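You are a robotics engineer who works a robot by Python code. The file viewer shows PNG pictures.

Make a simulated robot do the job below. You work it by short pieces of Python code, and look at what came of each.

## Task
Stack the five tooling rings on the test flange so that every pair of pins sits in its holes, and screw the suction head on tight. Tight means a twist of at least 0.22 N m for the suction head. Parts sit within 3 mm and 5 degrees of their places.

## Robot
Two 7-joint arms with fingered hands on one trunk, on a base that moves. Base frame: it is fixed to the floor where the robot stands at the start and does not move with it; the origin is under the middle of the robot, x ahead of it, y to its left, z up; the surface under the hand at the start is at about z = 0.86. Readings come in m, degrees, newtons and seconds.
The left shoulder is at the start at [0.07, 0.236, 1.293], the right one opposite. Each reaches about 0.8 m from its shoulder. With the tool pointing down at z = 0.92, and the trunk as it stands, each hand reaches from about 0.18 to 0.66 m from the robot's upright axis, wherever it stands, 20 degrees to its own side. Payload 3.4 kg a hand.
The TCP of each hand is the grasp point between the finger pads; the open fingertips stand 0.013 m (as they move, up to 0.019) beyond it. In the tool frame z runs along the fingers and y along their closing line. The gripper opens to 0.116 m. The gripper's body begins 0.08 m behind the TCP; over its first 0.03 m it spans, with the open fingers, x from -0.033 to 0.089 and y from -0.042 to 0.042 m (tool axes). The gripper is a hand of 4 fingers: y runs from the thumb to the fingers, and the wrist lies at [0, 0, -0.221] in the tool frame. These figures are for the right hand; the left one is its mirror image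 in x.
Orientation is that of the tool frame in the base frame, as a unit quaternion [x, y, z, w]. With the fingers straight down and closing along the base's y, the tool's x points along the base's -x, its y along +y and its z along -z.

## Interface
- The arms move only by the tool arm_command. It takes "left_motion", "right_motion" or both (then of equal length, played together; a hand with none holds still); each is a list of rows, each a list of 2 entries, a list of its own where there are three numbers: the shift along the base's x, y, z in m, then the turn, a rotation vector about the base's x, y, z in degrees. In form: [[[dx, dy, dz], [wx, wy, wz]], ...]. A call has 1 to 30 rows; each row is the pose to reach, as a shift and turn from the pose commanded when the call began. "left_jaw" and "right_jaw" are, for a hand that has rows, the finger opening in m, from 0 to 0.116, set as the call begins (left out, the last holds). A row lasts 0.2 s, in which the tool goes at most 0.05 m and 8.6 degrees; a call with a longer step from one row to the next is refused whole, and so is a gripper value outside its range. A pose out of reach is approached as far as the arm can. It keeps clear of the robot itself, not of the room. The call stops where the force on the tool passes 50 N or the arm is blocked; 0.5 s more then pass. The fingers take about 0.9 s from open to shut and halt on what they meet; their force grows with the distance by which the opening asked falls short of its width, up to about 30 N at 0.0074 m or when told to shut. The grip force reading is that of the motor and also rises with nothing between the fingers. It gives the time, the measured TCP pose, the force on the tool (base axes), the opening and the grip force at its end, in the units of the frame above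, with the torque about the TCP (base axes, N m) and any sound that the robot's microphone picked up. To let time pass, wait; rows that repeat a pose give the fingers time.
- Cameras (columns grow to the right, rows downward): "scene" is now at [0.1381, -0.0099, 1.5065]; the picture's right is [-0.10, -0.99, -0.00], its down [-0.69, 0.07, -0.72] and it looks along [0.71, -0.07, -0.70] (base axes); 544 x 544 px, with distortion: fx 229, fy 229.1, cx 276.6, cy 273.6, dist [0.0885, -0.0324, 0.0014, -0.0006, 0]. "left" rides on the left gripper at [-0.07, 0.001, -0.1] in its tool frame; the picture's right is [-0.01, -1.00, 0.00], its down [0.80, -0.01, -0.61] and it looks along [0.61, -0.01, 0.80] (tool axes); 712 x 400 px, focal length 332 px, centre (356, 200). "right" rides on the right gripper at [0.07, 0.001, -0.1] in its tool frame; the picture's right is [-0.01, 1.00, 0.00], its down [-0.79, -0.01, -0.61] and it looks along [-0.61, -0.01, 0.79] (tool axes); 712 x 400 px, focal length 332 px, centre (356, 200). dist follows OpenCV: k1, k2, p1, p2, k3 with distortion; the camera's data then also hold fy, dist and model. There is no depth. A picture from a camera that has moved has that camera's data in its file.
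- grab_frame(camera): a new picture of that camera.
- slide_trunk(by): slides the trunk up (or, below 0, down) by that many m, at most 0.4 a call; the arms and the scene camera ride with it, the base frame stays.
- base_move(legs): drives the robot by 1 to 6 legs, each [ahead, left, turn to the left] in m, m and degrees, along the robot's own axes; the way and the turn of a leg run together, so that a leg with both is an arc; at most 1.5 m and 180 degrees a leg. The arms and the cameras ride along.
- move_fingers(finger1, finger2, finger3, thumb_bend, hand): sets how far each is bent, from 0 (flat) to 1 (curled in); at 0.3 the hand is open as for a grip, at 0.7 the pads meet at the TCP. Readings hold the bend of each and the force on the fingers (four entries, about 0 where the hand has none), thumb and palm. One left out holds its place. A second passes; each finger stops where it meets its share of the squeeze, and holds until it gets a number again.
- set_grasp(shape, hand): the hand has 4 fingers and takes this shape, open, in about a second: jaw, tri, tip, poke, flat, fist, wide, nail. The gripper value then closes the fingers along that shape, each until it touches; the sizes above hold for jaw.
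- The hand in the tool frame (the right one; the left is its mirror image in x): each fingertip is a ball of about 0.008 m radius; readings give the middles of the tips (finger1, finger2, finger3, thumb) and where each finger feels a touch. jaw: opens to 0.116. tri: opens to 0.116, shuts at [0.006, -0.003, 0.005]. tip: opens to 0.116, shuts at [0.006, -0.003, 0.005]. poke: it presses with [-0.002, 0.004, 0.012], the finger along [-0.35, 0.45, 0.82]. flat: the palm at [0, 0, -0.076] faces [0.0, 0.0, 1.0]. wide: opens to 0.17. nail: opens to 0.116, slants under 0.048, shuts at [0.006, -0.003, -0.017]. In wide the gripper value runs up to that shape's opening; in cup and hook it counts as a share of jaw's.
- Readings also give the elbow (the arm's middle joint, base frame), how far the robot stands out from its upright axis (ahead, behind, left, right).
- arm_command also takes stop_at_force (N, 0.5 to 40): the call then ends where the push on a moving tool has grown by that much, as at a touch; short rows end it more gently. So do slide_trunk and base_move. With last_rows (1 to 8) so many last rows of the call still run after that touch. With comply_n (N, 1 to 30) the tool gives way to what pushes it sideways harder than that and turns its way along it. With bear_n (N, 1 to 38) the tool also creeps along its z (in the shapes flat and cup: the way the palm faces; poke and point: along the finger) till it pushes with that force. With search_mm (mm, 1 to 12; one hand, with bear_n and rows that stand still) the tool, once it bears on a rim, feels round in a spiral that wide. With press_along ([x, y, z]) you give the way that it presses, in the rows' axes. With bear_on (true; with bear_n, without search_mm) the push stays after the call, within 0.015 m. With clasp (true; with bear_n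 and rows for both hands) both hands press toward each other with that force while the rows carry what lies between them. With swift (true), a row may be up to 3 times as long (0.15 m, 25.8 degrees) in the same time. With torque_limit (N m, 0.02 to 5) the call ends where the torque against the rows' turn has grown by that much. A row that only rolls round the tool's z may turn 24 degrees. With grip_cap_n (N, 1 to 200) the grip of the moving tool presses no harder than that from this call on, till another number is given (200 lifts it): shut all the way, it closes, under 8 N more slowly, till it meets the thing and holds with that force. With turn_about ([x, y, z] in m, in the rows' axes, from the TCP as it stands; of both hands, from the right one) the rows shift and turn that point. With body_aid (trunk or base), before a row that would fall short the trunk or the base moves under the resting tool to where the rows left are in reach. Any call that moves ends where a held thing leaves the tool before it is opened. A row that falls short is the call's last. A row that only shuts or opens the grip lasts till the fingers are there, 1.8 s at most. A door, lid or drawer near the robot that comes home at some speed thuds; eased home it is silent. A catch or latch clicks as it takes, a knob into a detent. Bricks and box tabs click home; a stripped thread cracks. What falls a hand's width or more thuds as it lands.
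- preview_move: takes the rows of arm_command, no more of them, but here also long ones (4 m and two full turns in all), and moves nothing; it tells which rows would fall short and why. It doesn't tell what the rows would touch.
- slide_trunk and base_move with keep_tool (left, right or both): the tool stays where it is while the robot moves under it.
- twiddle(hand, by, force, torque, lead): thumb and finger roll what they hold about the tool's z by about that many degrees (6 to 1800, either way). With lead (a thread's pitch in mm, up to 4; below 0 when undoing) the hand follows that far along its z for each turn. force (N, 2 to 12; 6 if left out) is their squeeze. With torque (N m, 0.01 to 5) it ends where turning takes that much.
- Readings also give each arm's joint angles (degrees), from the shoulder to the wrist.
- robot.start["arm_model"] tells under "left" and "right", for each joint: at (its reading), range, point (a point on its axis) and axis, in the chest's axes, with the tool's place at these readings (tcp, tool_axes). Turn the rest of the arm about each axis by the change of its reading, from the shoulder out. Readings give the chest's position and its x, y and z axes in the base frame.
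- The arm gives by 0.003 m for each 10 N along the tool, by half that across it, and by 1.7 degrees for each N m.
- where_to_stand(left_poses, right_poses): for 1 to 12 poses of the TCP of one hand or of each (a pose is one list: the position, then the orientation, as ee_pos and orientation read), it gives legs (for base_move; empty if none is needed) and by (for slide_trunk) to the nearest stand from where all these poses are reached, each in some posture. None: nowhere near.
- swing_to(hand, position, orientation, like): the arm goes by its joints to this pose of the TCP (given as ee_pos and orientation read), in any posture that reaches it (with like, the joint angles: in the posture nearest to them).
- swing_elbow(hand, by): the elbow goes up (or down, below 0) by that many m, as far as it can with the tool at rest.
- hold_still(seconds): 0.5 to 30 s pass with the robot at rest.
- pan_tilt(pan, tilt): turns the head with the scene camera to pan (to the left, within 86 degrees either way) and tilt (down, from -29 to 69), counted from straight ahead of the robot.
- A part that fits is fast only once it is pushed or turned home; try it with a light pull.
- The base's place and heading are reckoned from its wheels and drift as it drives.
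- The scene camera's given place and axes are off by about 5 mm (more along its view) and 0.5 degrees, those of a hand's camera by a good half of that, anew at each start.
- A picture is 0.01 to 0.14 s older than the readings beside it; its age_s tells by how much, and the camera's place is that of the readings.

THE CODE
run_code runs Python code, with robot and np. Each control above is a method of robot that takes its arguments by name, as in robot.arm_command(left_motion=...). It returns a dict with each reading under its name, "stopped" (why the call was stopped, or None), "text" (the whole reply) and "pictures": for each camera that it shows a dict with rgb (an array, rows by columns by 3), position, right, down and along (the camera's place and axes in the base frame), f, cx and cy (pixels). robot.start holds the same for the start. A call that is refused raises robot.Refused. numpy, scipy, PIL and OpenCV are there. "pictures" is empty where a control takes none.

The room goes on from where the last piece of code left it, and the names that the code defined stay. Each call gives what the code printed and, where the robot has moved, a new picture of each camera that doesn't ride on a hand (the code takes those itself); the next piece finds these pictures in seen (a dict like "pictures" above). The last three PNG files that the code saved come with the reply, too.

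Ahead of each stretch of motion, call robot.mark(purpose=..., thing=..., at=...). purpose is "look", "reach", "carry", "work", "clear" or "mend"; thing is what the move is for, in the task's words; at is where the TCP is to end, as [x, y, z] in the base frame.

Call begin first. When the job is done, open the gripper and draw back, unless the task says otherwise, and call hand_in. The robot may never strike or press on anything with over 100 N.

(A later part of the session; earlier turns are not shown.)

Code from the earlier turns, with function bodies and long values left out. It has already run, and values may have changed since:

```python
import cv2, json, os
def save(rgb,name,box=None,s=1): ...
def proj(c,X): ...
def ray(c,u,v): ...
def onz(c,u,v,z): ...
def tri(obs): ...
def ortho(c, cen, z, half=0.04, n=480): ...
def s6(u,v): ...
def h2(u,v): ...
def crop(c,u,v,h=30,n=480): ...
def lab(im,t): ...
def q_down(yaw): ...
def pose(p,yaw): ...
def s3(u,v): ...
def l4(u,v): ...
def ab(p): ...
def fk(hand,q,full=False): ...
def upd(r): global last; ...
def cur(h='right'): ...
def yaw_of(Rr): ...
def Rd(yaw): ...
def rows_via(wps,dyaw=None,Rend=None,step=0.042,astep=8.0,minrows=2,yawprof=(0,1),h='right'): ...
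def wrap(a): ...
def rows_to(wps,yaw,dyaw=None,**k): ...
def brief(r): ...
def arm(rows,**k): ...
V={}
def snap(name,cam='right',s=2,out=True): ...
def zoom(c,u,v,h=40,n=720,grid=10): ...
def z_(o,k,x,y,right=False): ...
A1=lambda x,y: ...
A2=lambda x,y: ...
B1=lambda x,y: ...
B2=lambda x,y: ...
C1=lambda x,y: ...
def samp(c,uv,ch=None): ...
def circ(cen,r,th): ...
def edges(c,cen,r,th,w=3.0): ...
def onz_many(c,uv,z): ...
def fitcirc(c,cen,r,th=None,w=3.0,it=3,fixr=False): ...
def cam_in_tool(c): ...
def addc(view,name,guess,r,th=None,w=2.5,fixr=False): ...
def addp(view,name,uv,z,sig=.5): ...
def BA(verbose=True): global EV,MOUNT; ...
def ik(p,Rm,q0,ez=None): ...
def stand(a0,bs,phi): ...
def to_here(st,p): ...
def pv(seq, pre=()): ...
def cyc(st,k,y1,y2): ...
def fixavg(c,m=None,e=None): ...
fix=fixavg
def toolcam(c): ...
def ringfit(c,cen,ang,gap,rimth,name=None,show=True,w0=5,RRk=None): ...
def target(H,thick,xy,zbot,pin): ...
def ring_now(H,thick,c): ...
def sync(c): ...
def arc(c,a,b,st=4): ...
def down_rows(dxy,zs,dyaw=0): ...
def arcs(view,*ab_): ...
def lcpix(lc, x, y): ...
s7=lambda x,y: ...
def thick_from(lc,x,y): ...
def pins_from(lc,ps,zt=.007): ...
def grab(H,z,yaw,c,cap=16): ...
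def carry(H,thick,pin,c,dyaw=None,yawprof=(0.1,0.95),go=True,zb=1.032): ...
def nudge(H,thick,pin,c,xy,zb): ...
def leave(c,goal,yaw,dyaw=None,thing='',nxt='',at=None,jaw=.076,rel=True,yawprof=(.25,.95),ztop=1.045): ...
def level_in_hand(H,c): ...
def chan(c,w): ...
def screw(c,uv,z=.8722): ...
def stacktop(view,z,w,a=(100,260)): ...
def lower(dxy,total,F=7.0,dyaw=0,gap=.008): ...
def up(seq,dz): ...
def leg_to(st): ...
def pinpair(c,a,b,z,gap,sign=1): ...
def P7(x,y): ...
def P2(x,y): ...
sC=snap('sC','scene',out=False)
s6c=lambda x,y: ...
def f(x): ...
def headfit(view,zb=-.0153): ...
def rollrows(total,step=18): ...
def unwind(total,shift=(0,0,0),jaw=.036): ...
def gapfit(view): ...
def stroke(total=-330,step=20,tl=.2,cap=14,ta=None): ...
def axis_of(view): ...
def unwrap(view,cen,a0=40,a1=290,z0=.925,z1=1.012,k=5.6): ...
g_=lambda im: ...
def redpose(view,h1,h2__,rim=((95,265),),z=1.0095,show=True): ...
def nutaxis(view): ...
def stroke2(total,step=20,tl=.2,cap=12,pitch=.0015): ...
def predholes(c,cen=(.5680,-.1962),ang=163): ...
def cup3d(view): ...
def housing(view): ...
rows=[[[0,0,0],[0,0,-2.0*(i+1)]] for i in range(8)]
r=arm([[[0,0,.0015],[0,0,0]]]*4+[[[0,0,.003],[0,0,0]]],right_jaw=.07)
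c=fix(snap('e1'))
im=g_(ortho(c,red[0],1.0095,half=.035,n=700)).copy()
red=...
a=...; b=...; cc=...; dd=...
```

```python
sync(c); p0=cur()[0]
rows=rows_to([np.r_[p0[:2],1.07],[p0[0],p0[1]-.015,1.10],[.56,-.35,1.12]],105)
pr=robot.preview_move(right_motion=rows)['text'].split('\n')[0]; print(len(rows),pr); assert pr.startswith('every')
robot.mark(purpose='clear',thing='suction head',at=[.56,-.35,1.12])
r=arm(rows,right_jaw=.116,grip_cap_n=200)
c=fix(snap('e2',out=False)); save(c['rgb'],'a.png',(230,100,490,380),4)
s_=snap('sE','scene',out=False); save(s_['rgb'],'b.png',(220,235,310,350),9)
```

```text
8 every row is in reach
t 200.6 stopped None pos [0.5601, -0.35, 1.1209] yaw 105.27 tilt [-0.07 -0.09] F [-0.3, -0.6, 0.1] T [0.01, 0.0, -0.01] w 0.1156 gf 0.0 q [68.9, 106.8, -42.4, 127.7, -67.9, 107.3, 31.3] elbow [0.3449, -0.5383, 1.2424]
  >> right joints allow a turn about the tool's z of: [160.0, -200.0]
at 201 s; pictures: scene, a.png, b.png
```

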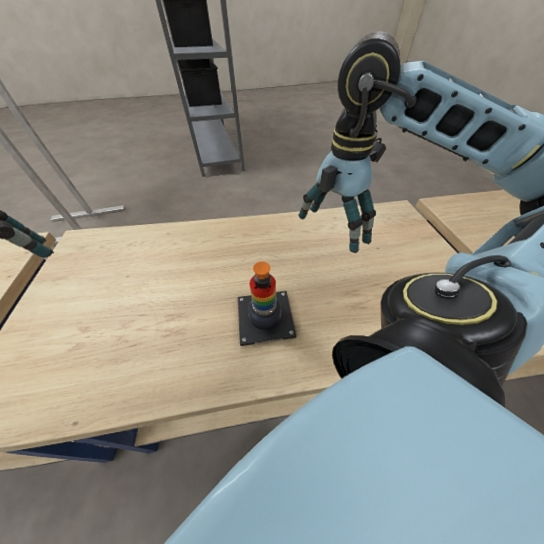

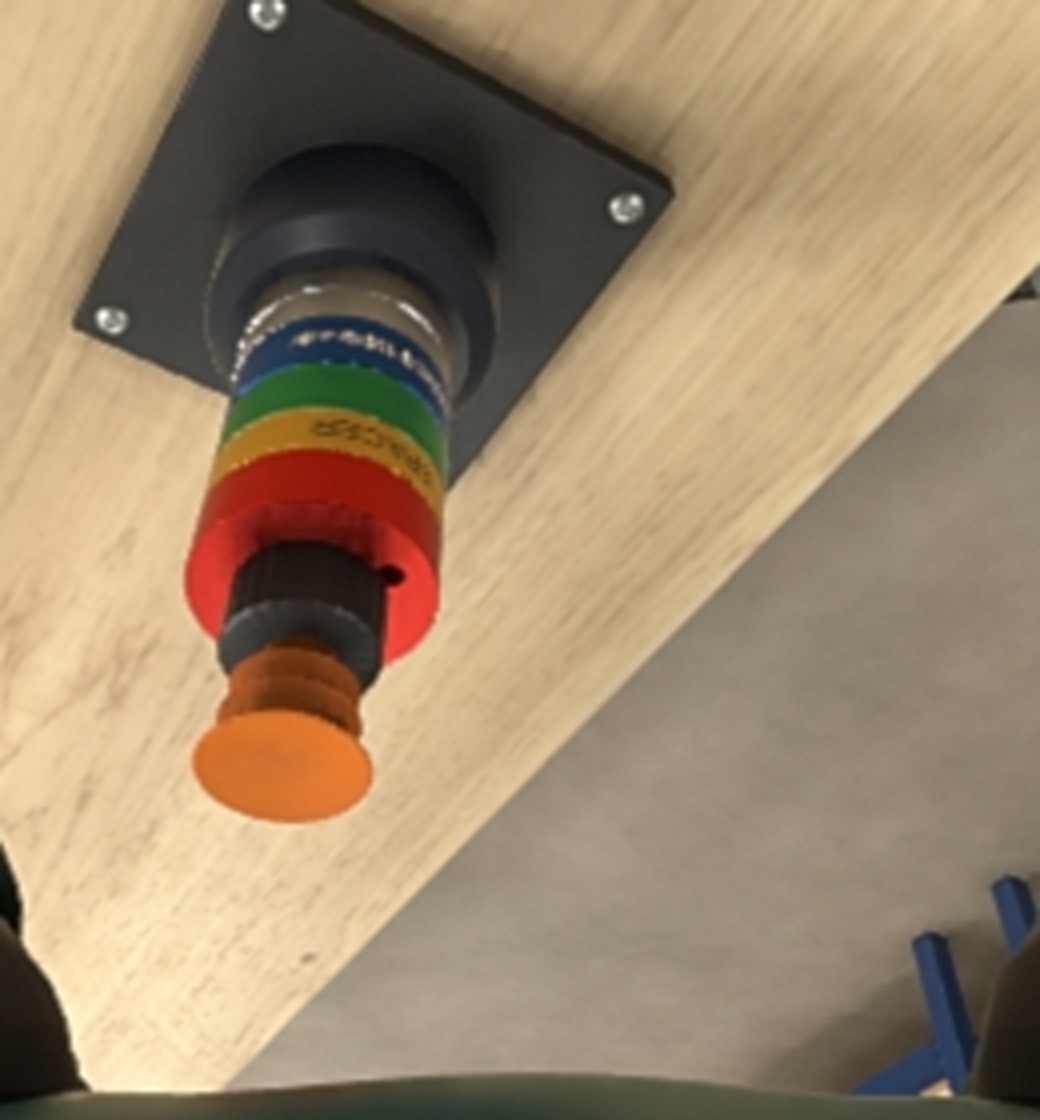

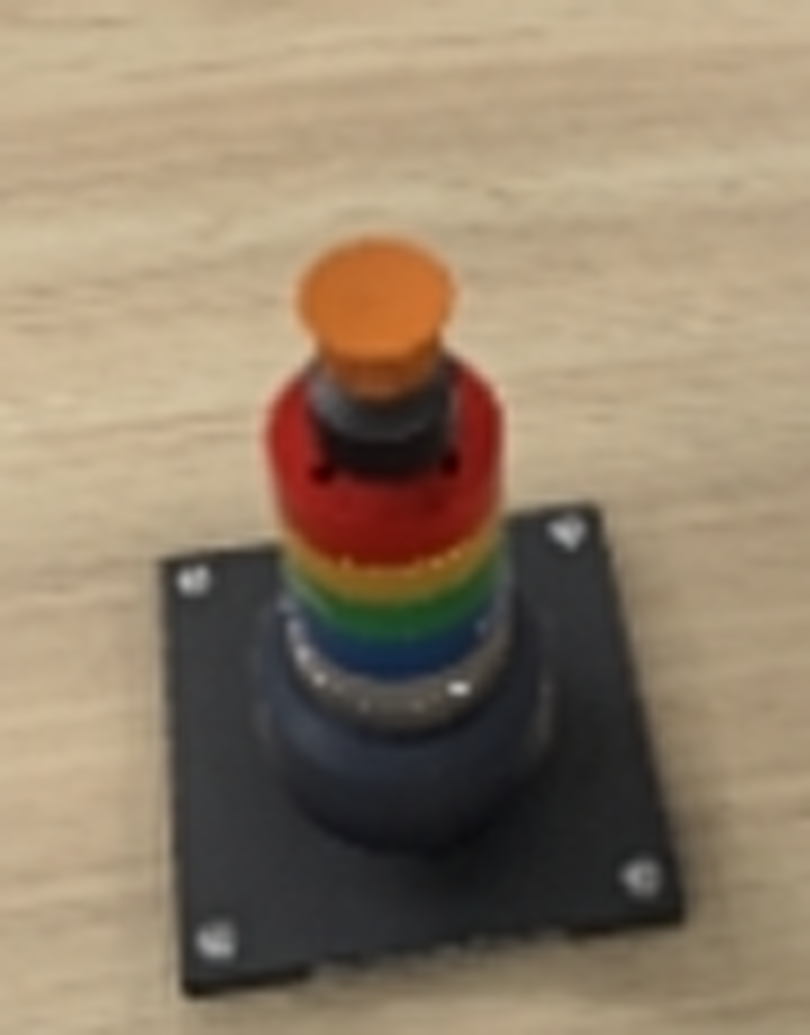

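```python
s9=lambda x,y:(220+(x+.5)/9-.5,235+(y+.5)/9-.5)
a=onz(s_,*s9(322,470),1.0095); b=onz(s_,*s9(449,463),1.0095); dd=b-a
p=onz(s_,*s9(216,941),.8715); q=onz(s_,*s9(642,879),.8715); d2=q-p
print('scene: red',np.degrees(np.arctan2(dd[1],dd[0]))%360-90,'plate',np.degrees(np.arctan2(d2[1],d2[0]))%360-90,np.linalg.norm(dd))
g=onz(c,230+313/4,100+582/4,1.0095)
red=fitcirc(c,g,.0291,th=arcs('e2',(60,110),(250,300)),w=3,it=4,fixr=True)
ho=fitcirc(chan(c,[1,-.5,-.5]),onz(c,230+392/4,100+576/4,1.0095),.0034,th=np.radians(np.r_[130:300:8]),w=2,fixr=True); dd=ho[0]-red[0]
print(red[:3],'hand: red',np.degrees(np.arctan2(dd[1],dd[0]))%360-52.5,np.linalg.norm(dd))
```

```text
scene: red 158.70639391964798 plate 163.41683295809355 0.030371960917466204
(array([ 0.5658, -0.1989,  1.0095]), 0.0291, np.float64(0.21831467072926103)) hand: red 156.66793027403685 0.017445932224753095
at 201 s; pictures: none, as the robot has not moved
```

```python
def avg(cam,n=12):
    fr=[robot.grab_frame(camera=cam)['pictures'][cam]['rgb'].astype(float) for i in range(n)]; return np.mean(fr,0)
V['e2']['rgb']=avg('right').round().astype(np.uint8); c=fix(V['e2']); sE=dict(s_,rgb=avg('scene').round().astype(np.uint8))
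ims=[]
for cc,cen in [(c,(.567,-.1957)),(fix(V['e1']),(.5668,-.1955))]:
    im=g_(ortho(cc,cen,1.0092,half=.035,n=700)).copy()
    for a_ in [163.9-52.5,163.9+52.5]: cv2.circle(im,(int(350+190*np.cos(np.radians(a_))),int(350-190*np.sin(np.radians(a_)))),34,(0,255,255),1)
    cv2.circle(im,(350,350),291,(0,255,255),1); cv2.circle(im,(350,350),175,(0,255,255),1); ims.append(im)
save(np.hstack(ims),'a.png')
ims=[]
for cc in (sC,sE):
    cen=onz(sE,*s9(385,437),1.0095); ims.append(ortho(cc,cen,1.0095,half=.035,n=700))
save(np.hstack(ims),'b.png')
# scene: fit two dark holes on red, by the red channel
def scene_holes(cc,p1,p2):
    out=[]
    for p in (p1,p2):
        u,v=p; U,Vv=np.meshgrid(np.arange(int(u)-2,int(u)+4),np.arange(int(v)-2,int(v)+4)); I=cc['rgb'][Vv,U,0].astype(float); out.append((U,Vv,I)); print(u,v); print(I.astype(int))
scene_holes(sE,s9(322,470),s9(449,463))
```

```text
255.33333333333334 286.77777777777777
[[153 128  80  42  30  25]
 [156 138  97  51  36  29]
 [154 130  94  55  44  36]
 [151 114  71  55  68  64]
 [151 129  98  90 106 105]
 [152 146 134 129 127 123]]
269.44444444444446 286.0
[[ 28  36  52  80 112 124]
 [ 32  40  47  64 110 124]
 [ 40  49  45  56 108 123]
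 [ 59  70  66  77 116 124]
 [ 81  90  95 105 120 122]
 [ 91  96 103 110 121 124]]
at 201 s; pictures: a.png, b.png
```

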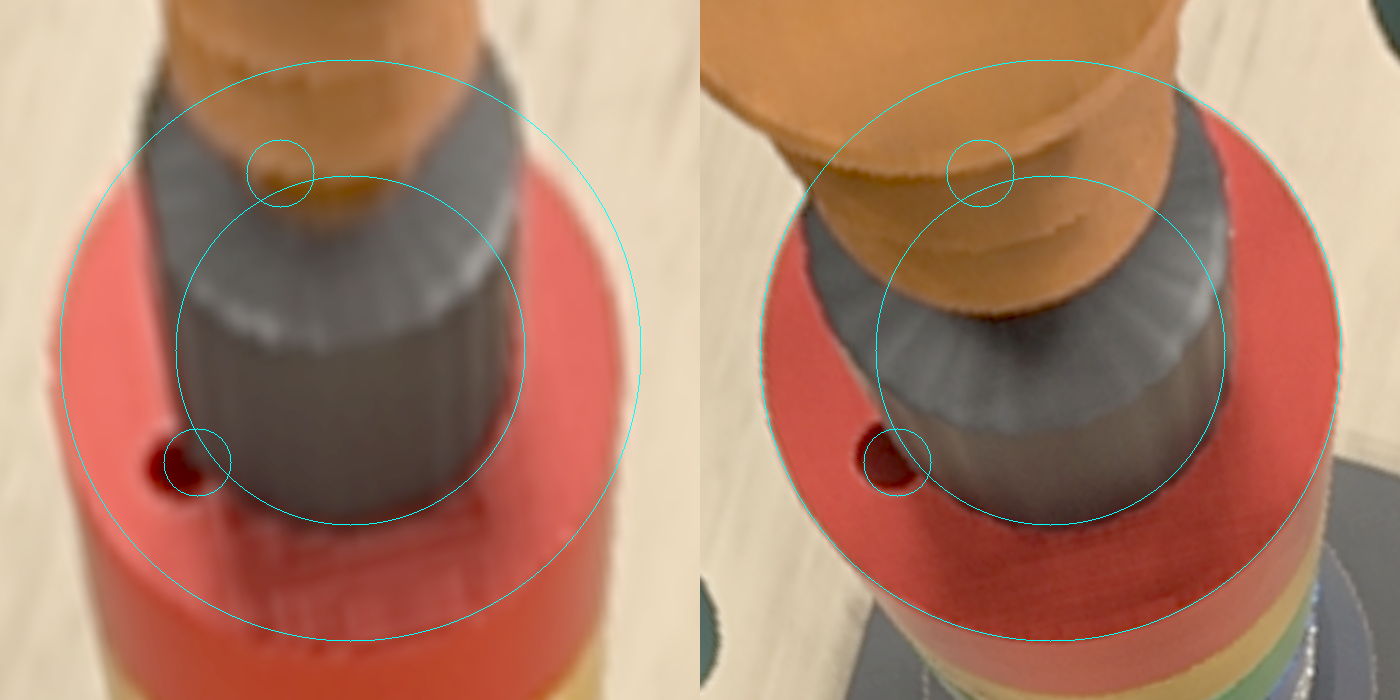

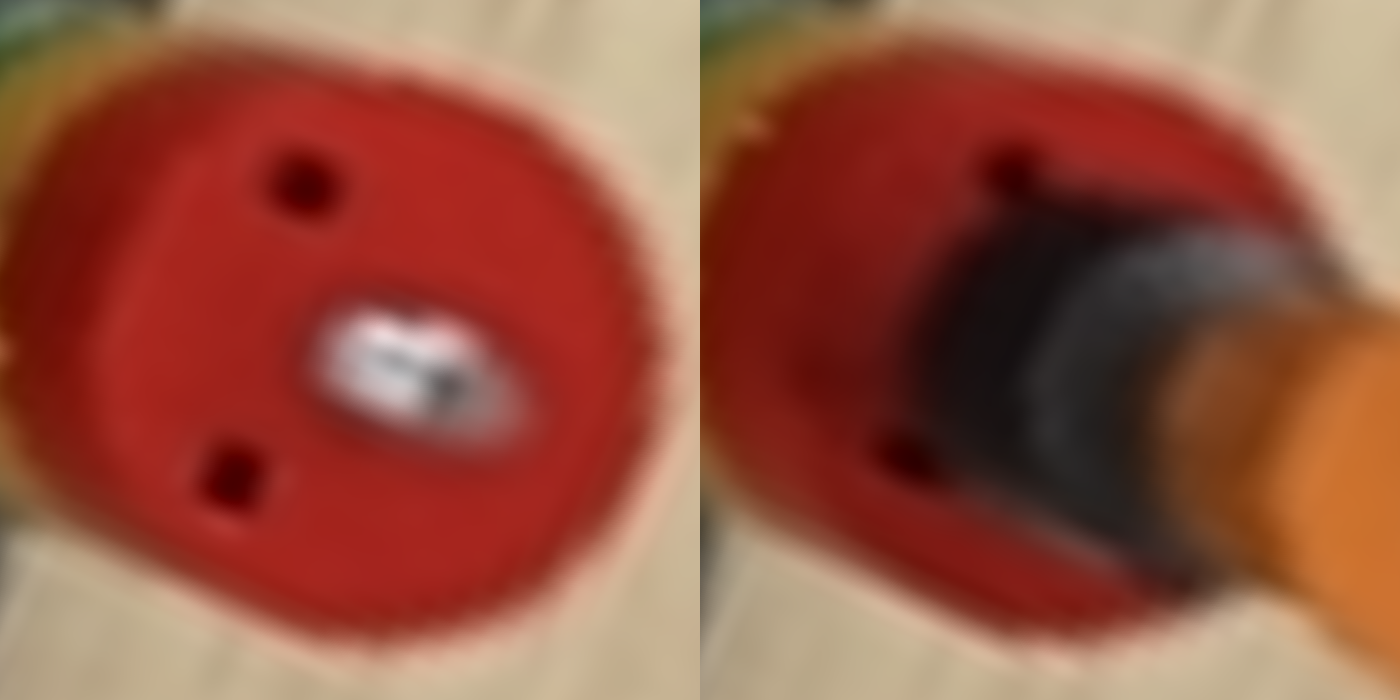

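Request:
hand_in()

```text
Handed in.
```

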